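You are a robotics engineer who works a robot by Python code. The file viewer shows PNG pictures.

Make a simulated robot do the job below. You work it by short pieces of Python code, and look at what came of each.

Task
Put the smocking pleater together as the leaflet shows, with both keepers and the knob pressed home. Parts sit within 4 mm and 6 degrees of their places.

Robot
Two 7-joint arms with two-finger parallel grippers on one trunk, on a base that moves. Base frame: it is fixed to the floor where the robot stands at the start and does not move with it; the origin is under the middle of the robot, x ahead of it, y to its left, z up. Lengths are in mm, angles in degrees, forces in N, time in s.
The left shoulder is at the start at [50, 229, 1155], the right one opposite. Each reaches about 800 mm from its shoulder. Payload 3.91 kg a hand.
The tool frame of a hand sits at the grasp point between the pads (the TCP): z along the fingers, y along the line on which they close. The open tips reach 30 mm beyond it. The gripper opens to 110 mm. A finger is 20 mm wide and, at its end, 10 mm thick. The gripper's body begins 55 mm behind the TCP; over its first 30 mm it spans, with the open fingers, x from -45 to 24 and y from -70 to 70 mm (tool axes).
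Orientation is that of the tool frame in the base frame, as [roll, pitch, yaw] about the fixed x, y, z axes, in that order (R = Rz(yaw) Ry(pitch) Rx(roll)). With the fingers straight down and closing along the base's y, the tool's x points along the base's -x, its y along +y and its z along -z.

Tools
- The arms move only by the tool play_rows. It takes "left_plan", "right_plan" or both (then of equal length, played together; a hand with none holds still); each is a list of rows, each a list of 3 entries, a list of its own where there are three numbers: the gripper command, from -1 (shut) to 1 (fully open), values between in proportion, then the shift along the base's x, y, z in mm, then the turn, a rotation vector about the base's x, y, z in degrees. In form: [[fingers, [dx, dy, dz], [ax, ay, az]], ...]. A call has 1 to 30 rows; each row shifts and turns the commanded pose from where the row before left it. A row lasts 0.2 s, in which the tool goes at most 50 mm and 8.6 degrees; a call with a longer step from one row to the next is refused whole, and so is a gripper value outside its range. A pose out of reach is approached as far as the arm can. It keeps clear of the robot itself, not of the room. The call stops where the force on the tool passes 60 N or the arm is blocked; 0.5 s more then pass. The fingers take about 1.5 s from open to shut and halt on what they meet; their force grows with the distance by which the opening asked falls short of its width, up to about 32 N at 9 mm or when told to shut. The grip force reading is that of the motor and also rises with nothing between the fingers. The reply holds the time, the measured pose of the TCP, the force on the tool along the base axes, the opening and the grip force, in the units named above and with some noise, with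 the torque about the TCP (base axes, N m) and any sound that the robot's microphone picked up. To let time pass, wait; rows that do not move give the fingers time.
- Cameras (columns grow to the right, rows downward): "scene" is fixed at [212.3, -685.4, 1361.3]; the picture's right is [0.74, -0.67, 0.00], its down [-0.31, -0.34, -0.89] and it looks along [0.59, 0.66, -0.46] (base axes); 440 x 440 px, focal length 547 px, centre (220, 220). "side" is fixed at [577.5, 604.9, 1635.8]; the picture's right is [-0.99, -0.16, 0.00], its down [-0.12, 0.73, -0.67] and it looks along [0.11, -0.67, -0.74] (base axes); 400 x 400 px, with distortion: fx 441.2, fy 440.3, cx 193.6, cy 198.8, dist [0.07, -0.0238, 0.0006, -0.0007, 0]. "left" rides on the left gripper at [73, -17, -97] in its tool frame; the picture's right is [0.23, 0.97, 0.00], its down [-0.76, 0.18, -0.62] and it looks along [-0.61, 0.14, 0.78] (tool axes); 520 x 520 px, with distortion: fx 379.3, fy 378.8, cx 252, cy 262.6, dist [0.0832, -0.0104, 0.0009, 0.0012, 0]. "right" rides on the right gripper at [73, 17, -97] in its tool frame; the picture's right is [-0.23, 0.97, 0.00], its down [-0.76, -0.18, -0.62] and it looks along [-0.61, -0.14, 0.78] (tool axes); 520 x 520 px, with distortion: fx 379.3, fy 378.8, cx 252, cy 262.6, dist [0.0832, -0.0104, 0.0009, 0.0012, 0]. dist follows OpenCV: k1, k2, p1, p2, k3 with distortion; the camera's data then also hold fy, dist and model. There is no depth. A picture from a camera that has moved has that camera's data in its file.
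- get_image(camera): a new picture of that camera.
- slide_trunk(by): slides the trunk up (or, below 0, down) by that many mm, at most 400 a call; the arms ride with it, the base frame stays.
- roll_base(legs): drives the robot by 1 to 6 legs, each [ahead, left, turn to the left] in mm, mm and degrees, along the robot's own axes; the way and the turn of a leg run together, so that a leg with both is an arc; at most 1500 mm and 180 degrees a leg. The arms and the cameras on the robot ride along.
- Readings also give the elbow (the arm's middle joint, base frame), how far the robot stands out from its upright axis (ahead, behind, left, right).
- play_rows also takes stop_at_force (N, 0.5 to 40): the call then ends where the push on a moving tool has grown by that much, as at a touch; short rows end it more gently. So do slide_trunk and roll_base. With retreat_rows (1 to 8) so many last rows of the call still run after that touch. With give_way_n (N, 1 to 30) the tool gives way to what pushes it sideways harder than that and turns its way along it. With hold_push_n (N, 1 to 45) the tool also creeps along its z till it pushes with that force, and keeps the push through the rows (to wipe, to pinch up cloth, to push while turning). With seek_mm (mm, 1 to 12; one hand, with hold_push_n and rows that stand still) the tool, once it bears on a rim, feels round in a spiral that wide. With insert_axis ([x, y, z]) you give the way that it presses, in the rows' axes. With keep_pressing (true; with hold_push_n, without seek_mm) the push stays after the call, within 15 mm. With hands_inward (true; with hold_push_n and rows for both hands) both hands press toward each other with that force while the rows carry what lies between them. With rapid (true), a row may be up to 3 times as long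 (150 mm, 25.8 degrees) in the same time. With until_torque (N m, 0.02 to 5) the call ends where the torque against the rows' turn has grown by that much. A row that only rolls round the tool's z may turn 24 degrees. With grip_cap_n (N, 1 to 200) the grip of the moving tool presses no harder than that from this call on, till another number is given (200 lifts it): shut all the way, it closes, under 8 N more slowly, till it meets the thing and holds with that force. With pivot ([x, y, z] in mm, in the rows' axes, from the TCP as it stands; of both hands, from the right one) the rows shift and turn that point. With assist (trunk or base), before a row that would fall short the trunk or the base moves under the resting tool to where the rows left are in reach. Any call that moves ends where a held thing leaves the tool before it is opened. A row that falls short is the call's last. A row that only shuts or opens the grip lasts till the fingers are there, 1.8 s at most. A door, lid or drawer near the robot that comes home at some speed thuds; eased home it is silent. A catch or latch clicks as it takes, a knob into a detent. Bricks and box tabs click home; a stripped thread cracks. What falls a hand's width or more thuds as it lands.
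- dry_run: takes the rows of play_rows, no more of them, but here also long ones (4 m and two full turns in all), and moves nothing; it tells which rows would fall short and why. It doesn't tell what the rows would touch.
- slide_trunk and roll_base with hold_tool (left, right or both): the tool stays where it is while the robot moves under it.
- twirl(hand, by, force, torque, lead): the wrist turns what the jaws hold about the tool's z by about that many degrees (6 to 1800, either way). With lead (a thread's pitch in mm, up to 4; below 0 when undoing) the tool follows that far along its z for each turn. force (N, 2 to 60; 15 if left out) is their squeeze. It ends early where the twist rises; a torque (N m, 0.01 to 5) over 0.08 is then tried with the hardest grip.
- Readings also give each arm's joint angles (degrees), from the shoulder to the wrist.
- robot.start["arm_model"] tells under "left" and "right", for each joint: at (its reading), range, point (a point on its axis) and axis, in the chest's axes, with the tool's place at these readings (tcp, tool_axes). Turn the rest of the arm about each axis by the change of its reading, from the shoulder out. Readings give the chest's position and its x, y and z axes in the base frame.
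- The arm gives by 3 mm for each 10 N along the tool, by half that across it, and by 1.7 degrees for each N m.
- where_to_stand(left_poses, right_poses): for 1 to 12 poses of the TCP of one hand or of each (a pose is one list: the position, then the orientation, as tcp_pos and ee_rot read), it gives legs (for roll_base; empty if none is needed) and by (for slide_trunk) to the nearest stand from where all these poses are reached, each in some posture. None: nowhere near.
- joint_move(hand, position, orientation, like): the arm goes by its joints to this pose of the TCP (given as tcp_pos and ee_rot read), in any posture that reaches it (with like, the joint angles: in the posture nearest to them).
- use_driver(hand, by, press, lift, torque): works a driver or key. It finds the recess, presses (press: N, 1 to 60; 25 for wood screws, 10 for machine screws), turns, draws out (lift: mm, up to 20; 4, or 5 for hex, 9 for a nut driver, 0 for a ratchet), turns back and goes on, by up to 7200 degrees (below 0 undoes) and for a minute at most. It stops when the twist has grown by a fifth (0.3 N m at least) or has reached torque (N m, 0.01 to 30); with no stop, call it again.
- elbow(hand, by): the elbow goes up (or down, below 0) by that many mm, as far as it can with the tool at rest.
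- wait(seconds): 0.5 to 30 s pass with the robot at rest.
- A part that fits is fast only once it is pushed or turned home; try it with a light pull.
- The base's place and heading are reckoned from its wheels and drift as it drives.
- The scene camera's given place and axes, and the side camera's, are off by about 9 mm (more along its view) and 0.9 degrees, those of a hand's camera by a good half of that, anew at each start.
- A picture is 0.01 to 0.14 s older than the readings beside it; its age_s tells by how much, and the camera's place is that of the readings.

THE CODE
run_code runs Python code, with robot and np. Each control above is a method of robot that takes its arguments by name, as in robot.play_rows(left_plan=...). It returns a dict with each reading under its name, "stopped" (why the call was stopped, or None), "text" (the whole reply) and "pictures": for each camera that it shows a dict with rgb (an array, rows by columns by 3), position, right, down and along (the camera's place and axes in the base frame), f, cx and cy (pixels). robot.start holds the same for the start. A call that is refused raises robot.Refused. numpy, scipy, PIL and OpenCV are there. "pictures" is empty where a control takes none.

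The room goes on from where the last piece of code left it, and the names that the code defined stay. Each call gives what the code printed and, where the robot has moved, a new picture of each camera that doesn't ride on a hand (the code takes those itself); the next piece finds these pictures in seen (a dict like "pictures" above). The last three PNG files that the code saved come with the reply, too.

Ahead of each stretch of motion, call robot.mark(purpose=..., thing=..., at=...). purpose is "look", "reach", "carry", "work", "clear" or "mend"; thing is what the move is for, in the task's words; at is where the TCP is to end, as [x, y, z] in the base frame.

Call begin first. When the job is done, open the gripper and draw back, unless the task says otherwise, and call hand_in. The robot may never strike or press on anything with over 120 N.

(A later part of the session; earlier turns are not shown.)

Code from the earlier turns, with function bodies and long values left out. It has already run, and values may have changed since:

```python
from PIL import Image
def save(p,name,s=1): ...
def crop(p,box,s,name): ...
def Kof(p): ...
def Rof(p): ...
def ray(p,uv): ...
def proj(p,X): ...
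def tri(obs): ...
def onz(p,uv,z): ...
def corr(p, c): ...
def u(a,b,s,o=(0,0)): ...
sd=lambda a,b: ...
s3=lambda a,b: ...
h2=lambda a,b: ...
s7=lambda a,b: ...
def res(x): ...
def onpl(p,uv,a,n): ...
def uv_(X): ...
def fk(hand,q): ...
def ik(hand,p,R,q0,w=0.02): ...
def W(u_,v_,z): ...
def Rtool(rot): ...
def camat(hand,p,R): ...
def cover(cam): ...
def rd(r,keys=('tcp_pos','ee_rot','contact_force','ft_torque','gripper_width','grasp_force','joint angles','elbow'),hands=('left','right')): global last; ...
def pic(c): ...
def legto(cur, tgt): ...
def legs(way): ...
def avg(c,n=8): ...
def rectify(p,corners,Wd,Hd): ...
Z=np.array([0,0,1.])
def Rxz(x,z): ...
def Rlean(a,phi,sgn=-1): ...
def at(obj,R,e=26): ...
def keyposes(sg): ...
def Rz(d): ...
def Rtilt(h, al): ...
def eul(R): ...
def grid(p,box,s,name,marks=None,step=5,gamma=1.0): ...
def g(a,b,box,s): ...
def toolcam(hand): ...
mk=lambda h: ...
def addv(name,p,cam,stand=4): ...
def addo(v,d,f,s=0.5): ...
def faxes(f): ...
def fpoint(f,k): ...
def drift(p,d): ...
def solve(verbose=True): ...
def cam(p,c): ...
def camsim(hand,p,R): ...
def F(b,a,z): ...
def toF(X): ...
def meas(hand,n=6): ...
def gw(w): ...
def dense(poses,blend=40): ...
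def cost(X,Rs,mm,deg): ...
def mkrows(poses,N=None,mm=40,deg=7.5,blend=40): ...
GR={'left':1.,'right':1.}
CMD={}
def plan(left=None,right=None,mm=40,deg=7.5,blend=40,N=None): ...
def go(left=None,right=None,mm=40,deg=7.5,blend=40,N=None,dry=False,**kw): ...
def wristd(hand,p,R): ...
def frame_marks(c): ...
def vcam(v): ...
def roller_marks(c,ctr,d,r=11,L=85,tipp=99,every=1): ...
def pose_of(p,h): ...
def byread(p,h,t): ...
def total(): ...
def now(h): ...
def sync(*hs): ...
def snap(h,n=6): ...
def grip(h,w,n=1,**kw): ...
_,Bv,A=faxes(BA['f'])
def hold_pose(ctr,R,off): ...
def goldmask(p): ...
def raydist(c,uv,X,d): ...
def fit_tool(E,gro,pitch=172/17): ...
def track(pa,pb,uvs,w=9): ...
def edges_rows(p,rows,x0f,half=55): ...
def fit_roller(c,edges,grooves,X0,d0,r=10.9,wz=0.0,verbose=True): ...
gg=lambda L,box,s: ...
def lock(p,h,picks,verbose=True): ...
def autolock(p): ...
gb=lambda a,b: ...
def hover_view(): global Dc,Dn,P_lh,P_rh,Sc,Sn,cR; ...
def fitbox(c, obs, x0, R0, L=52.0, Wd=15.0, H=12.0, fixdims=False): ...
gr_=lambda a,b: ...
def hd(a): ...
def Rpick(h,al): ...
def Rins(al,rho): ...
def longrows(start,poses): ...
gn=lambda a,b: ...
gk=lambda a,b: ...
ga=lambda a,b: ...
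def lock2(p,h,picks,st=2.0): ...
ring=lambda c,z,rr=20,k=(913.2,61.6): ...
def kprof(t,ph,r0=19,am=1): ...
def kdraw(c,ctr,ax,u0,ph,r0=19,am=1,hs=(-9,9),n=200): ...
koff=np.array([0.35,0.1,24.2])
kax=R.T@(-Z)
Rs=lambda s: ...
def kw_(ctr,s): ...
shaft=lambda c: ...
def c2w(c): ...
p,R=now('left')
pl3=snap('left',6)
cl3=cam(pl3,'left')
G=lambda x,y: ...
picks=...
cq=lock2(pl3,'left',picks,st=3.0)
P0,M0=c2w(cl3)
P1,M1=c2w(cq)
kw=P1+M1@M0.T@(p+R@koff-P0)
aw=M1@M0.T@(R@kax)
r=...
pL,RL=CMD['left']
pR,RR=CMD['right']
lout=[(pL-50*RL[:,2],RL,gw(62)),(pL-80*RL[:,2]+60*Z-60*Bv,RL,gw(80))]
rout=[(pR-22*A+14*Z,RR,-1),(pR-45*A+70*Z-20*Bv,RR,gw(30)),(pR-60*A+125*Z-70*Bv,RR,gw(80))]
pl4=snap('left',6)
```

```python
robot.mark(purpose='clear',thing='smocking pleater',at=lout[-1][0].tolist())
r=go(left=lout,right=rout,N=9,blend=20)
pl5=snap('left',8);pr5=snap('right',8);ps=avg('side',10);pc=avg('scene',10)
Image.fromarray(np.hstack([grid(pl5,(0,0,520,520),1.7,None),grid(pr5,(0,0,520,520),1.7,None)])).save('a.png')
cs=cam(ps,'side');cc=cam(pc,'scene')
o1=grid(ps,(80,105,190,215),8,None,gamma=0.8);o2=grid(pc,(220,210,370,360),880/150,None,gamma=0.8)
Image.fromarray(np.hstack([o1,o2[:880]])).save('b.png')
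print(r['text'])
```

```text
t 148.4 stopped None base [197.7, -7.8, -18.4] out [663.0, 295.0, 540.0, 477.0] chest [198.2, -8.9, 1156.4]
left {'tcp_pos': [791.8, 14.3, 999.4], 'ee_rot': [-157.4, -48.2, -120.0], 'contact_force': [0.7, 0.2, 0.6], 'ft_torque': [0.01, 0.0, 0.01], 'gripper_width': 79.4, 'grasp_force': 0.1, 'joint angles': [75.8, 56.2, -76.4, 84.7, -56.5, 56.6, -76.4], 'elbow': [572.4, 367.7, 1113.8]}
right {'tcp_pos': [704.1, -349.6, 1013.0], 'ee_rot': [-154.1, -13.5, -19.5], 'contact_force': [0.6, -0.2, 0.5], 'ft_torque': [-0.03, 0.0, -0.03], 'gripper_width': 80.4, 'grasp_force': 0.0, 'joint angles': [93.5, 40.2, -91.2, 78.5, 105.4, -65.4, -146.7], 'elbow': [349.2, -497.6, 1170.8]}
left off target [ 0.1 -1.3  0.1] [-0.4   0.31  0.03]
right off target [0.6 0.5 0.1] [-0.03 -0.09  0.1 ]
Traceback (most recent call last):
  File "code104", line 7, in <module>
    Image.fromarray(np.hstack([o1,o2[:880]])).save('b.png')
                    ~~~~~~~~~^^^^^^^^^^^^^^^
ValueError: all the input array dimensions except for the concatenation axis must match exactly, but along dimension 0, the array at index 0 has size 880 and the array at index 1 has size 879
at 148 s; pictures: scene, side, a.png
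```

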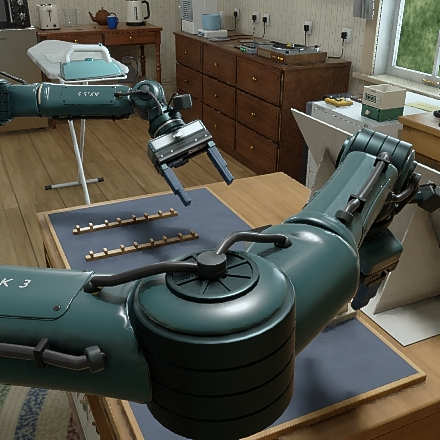

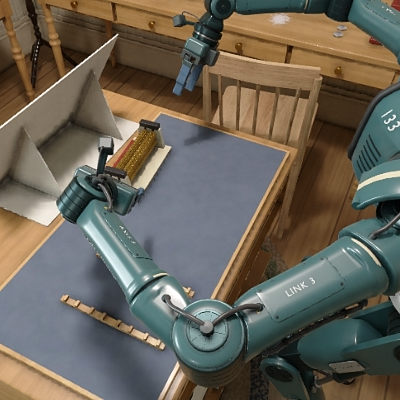

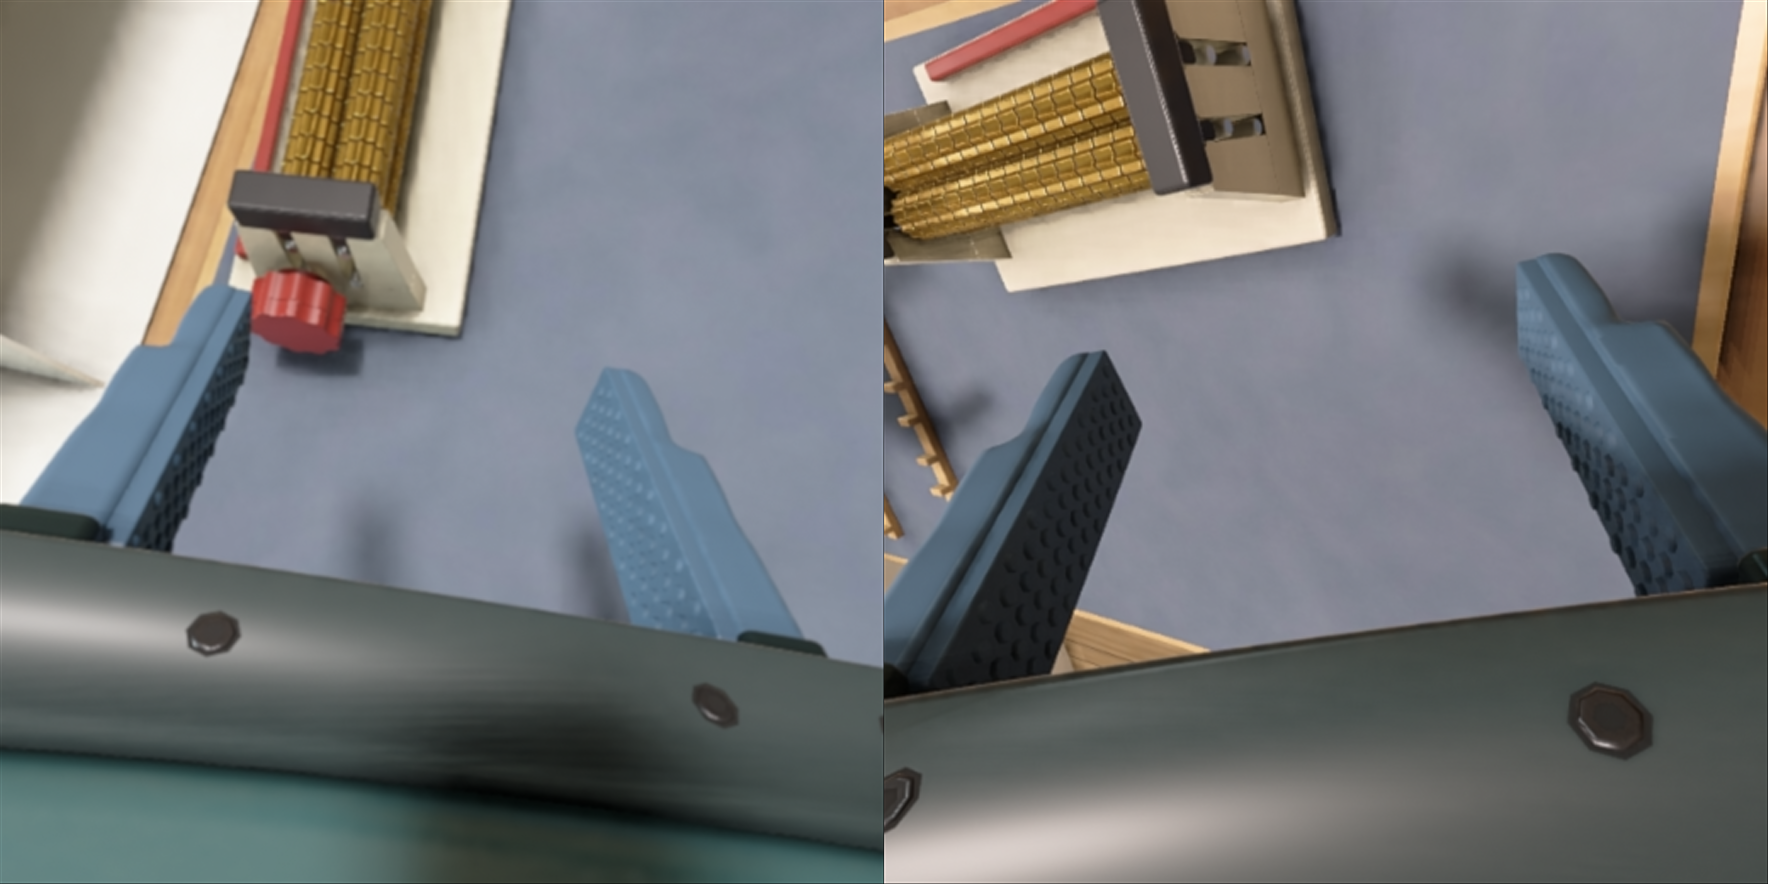

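```python
print(r['text'])
cl5=cam(pl5,'left');cr5=cam(pr5,'right')
o1=grid(pl5,(115,80,285,225),6,None,gamma=0.8);o2=grid(pr5,(110,0,280,145),6,None,gamma=0.7)
Image.fromarray(np.hstack([o1,o2])).save('a.png')
grid(ps,(80,105,190,215),8,'b.png',marks=frame_marks(cs),gamma=0.8);
```

```text
t: 148.4
left_tcp_pos: [791.8, 14.3, 999.4]
left_ee_rot: [-157.4, -48.2, -120.0]
left_contact_force: [0.7, 0.2, 0.6]
left_ft_torque: [0.01, 0.0, 0.01]
left_gripper_width: 79.4
left_grasp_force: 0.1
left_joint angles: [75.8, 56.2, -76.4, 84.7, -56.5, 56.6, -76.4]
left_elbow: [572.4, 367.7, 1113.8]
right_tcp_pos: [704.1, -349.6, 1013.0]
right_ee_rot: [-154.1, -13.5, -19.5]
right_contact_force: [0.6, -0.2, 0.5]
right_ft_torque: [-0.03, 0.0, -0.03]
right_gripper_width: 80.4
right_grasp_force: 0.0
right_joint angles: [93.5, 40.2, -91.2, 78.5, 105.4, -65.4, -146.7]
right_elbow: [349.2, -497.6, 1170.8]
left joints allow a turn about the tool's z of: [100.0, -280.0]
right joints allow a turn about the tool's z of: [340.0, -20.0]
trunk travel left (down, up): [-375.0, 128.0]
robot x, y, heading: [197.7, -7.8, -18.4]
stands out: [663.0, 295.0, 540.0, 477.0]
chest position: [198.2, -8.9, 1156.4]
chest axes: [[0.9479, -0.3185, 0.0], [0.3185, 0.9479, 0.0], [0.0, 0.0, 1.0]]
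stops so far: 1
at 148 s; pictures: b.png
```

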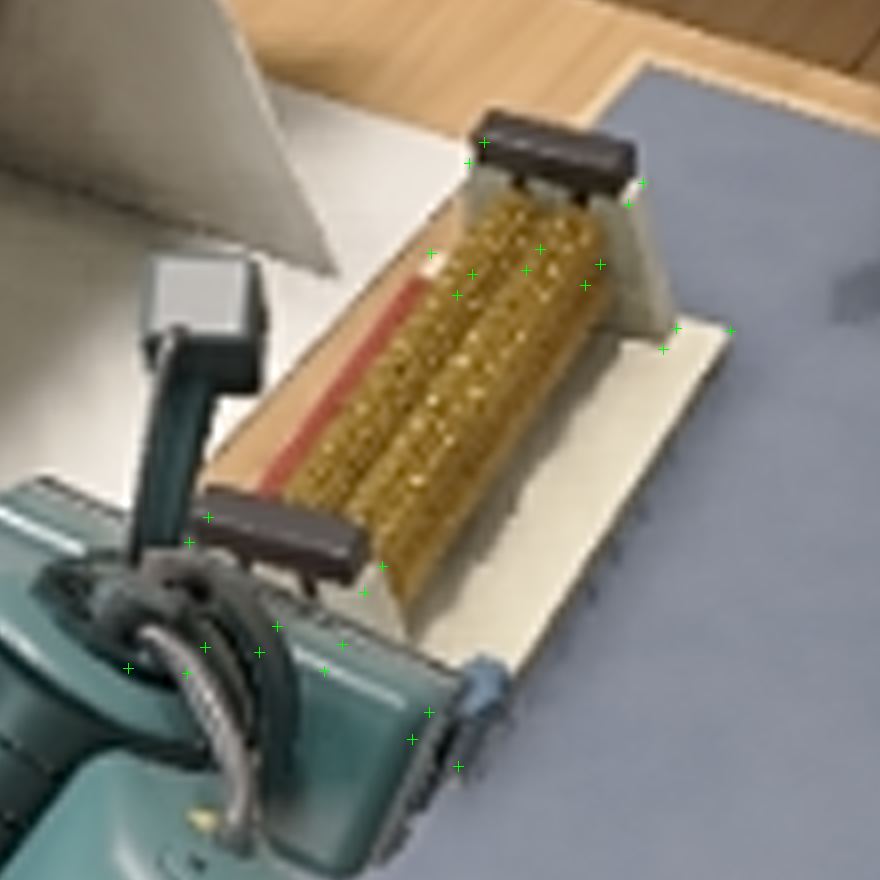

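```python
Image.fromarray(np.hstack([o1,o2])).save('ends.png')
```

```text
at 148 s; pictures: none, as the robot has not moved
```

View ends.png

```text
The path ends.png is not an absolute path, it should start with `/`. Maybe you meant /ends.png?
```

```python
import os;print(os.getcwd(),o1.shape,o2.shape)
Image.fromarray(grid(pl5,(115,80,285,225),5,None,gamma=0.8)).save('endL.png')
Image.fromarray(grid(pr5,(110,0,280,145),5,None,gamma=0.7)).save('endR.png')
```

```text
/workdir/runs/start0 (870, 1020, 3) (870, 1020, 3)
at 148 s; pictures: endL.png, endR.png
```

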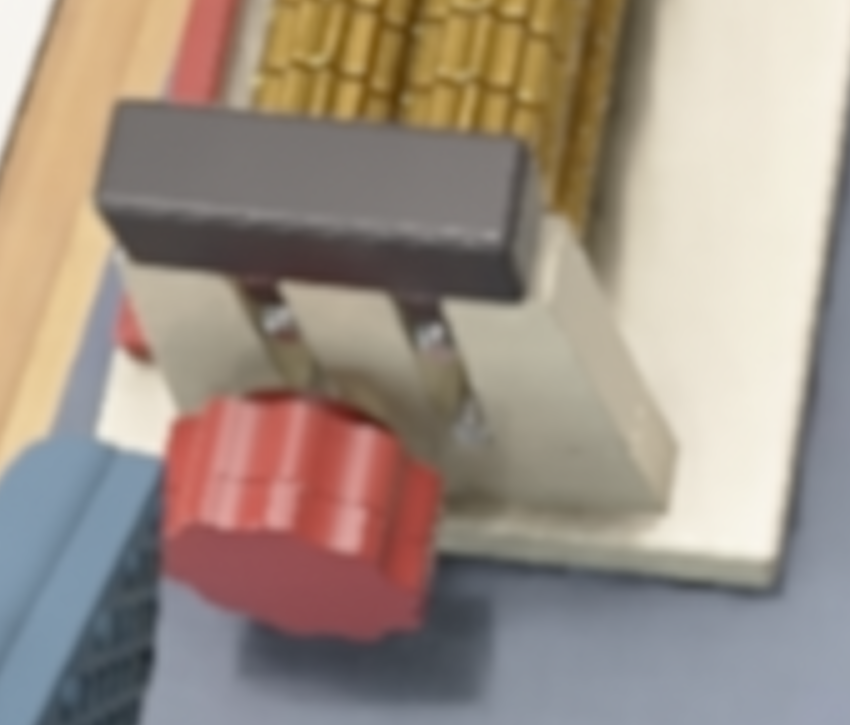

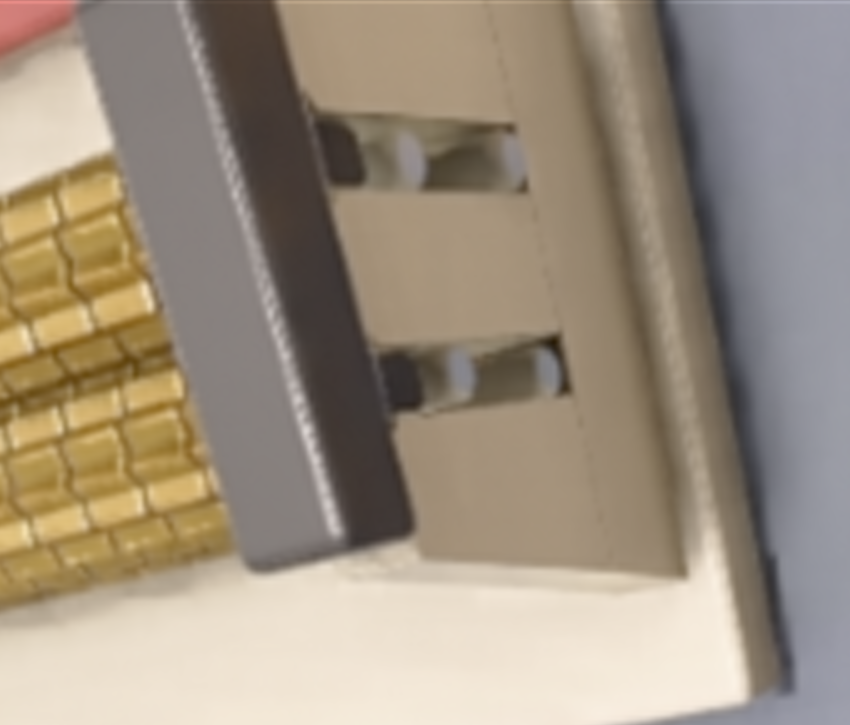

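Request:
hand_in()

```text
Handed in.
```

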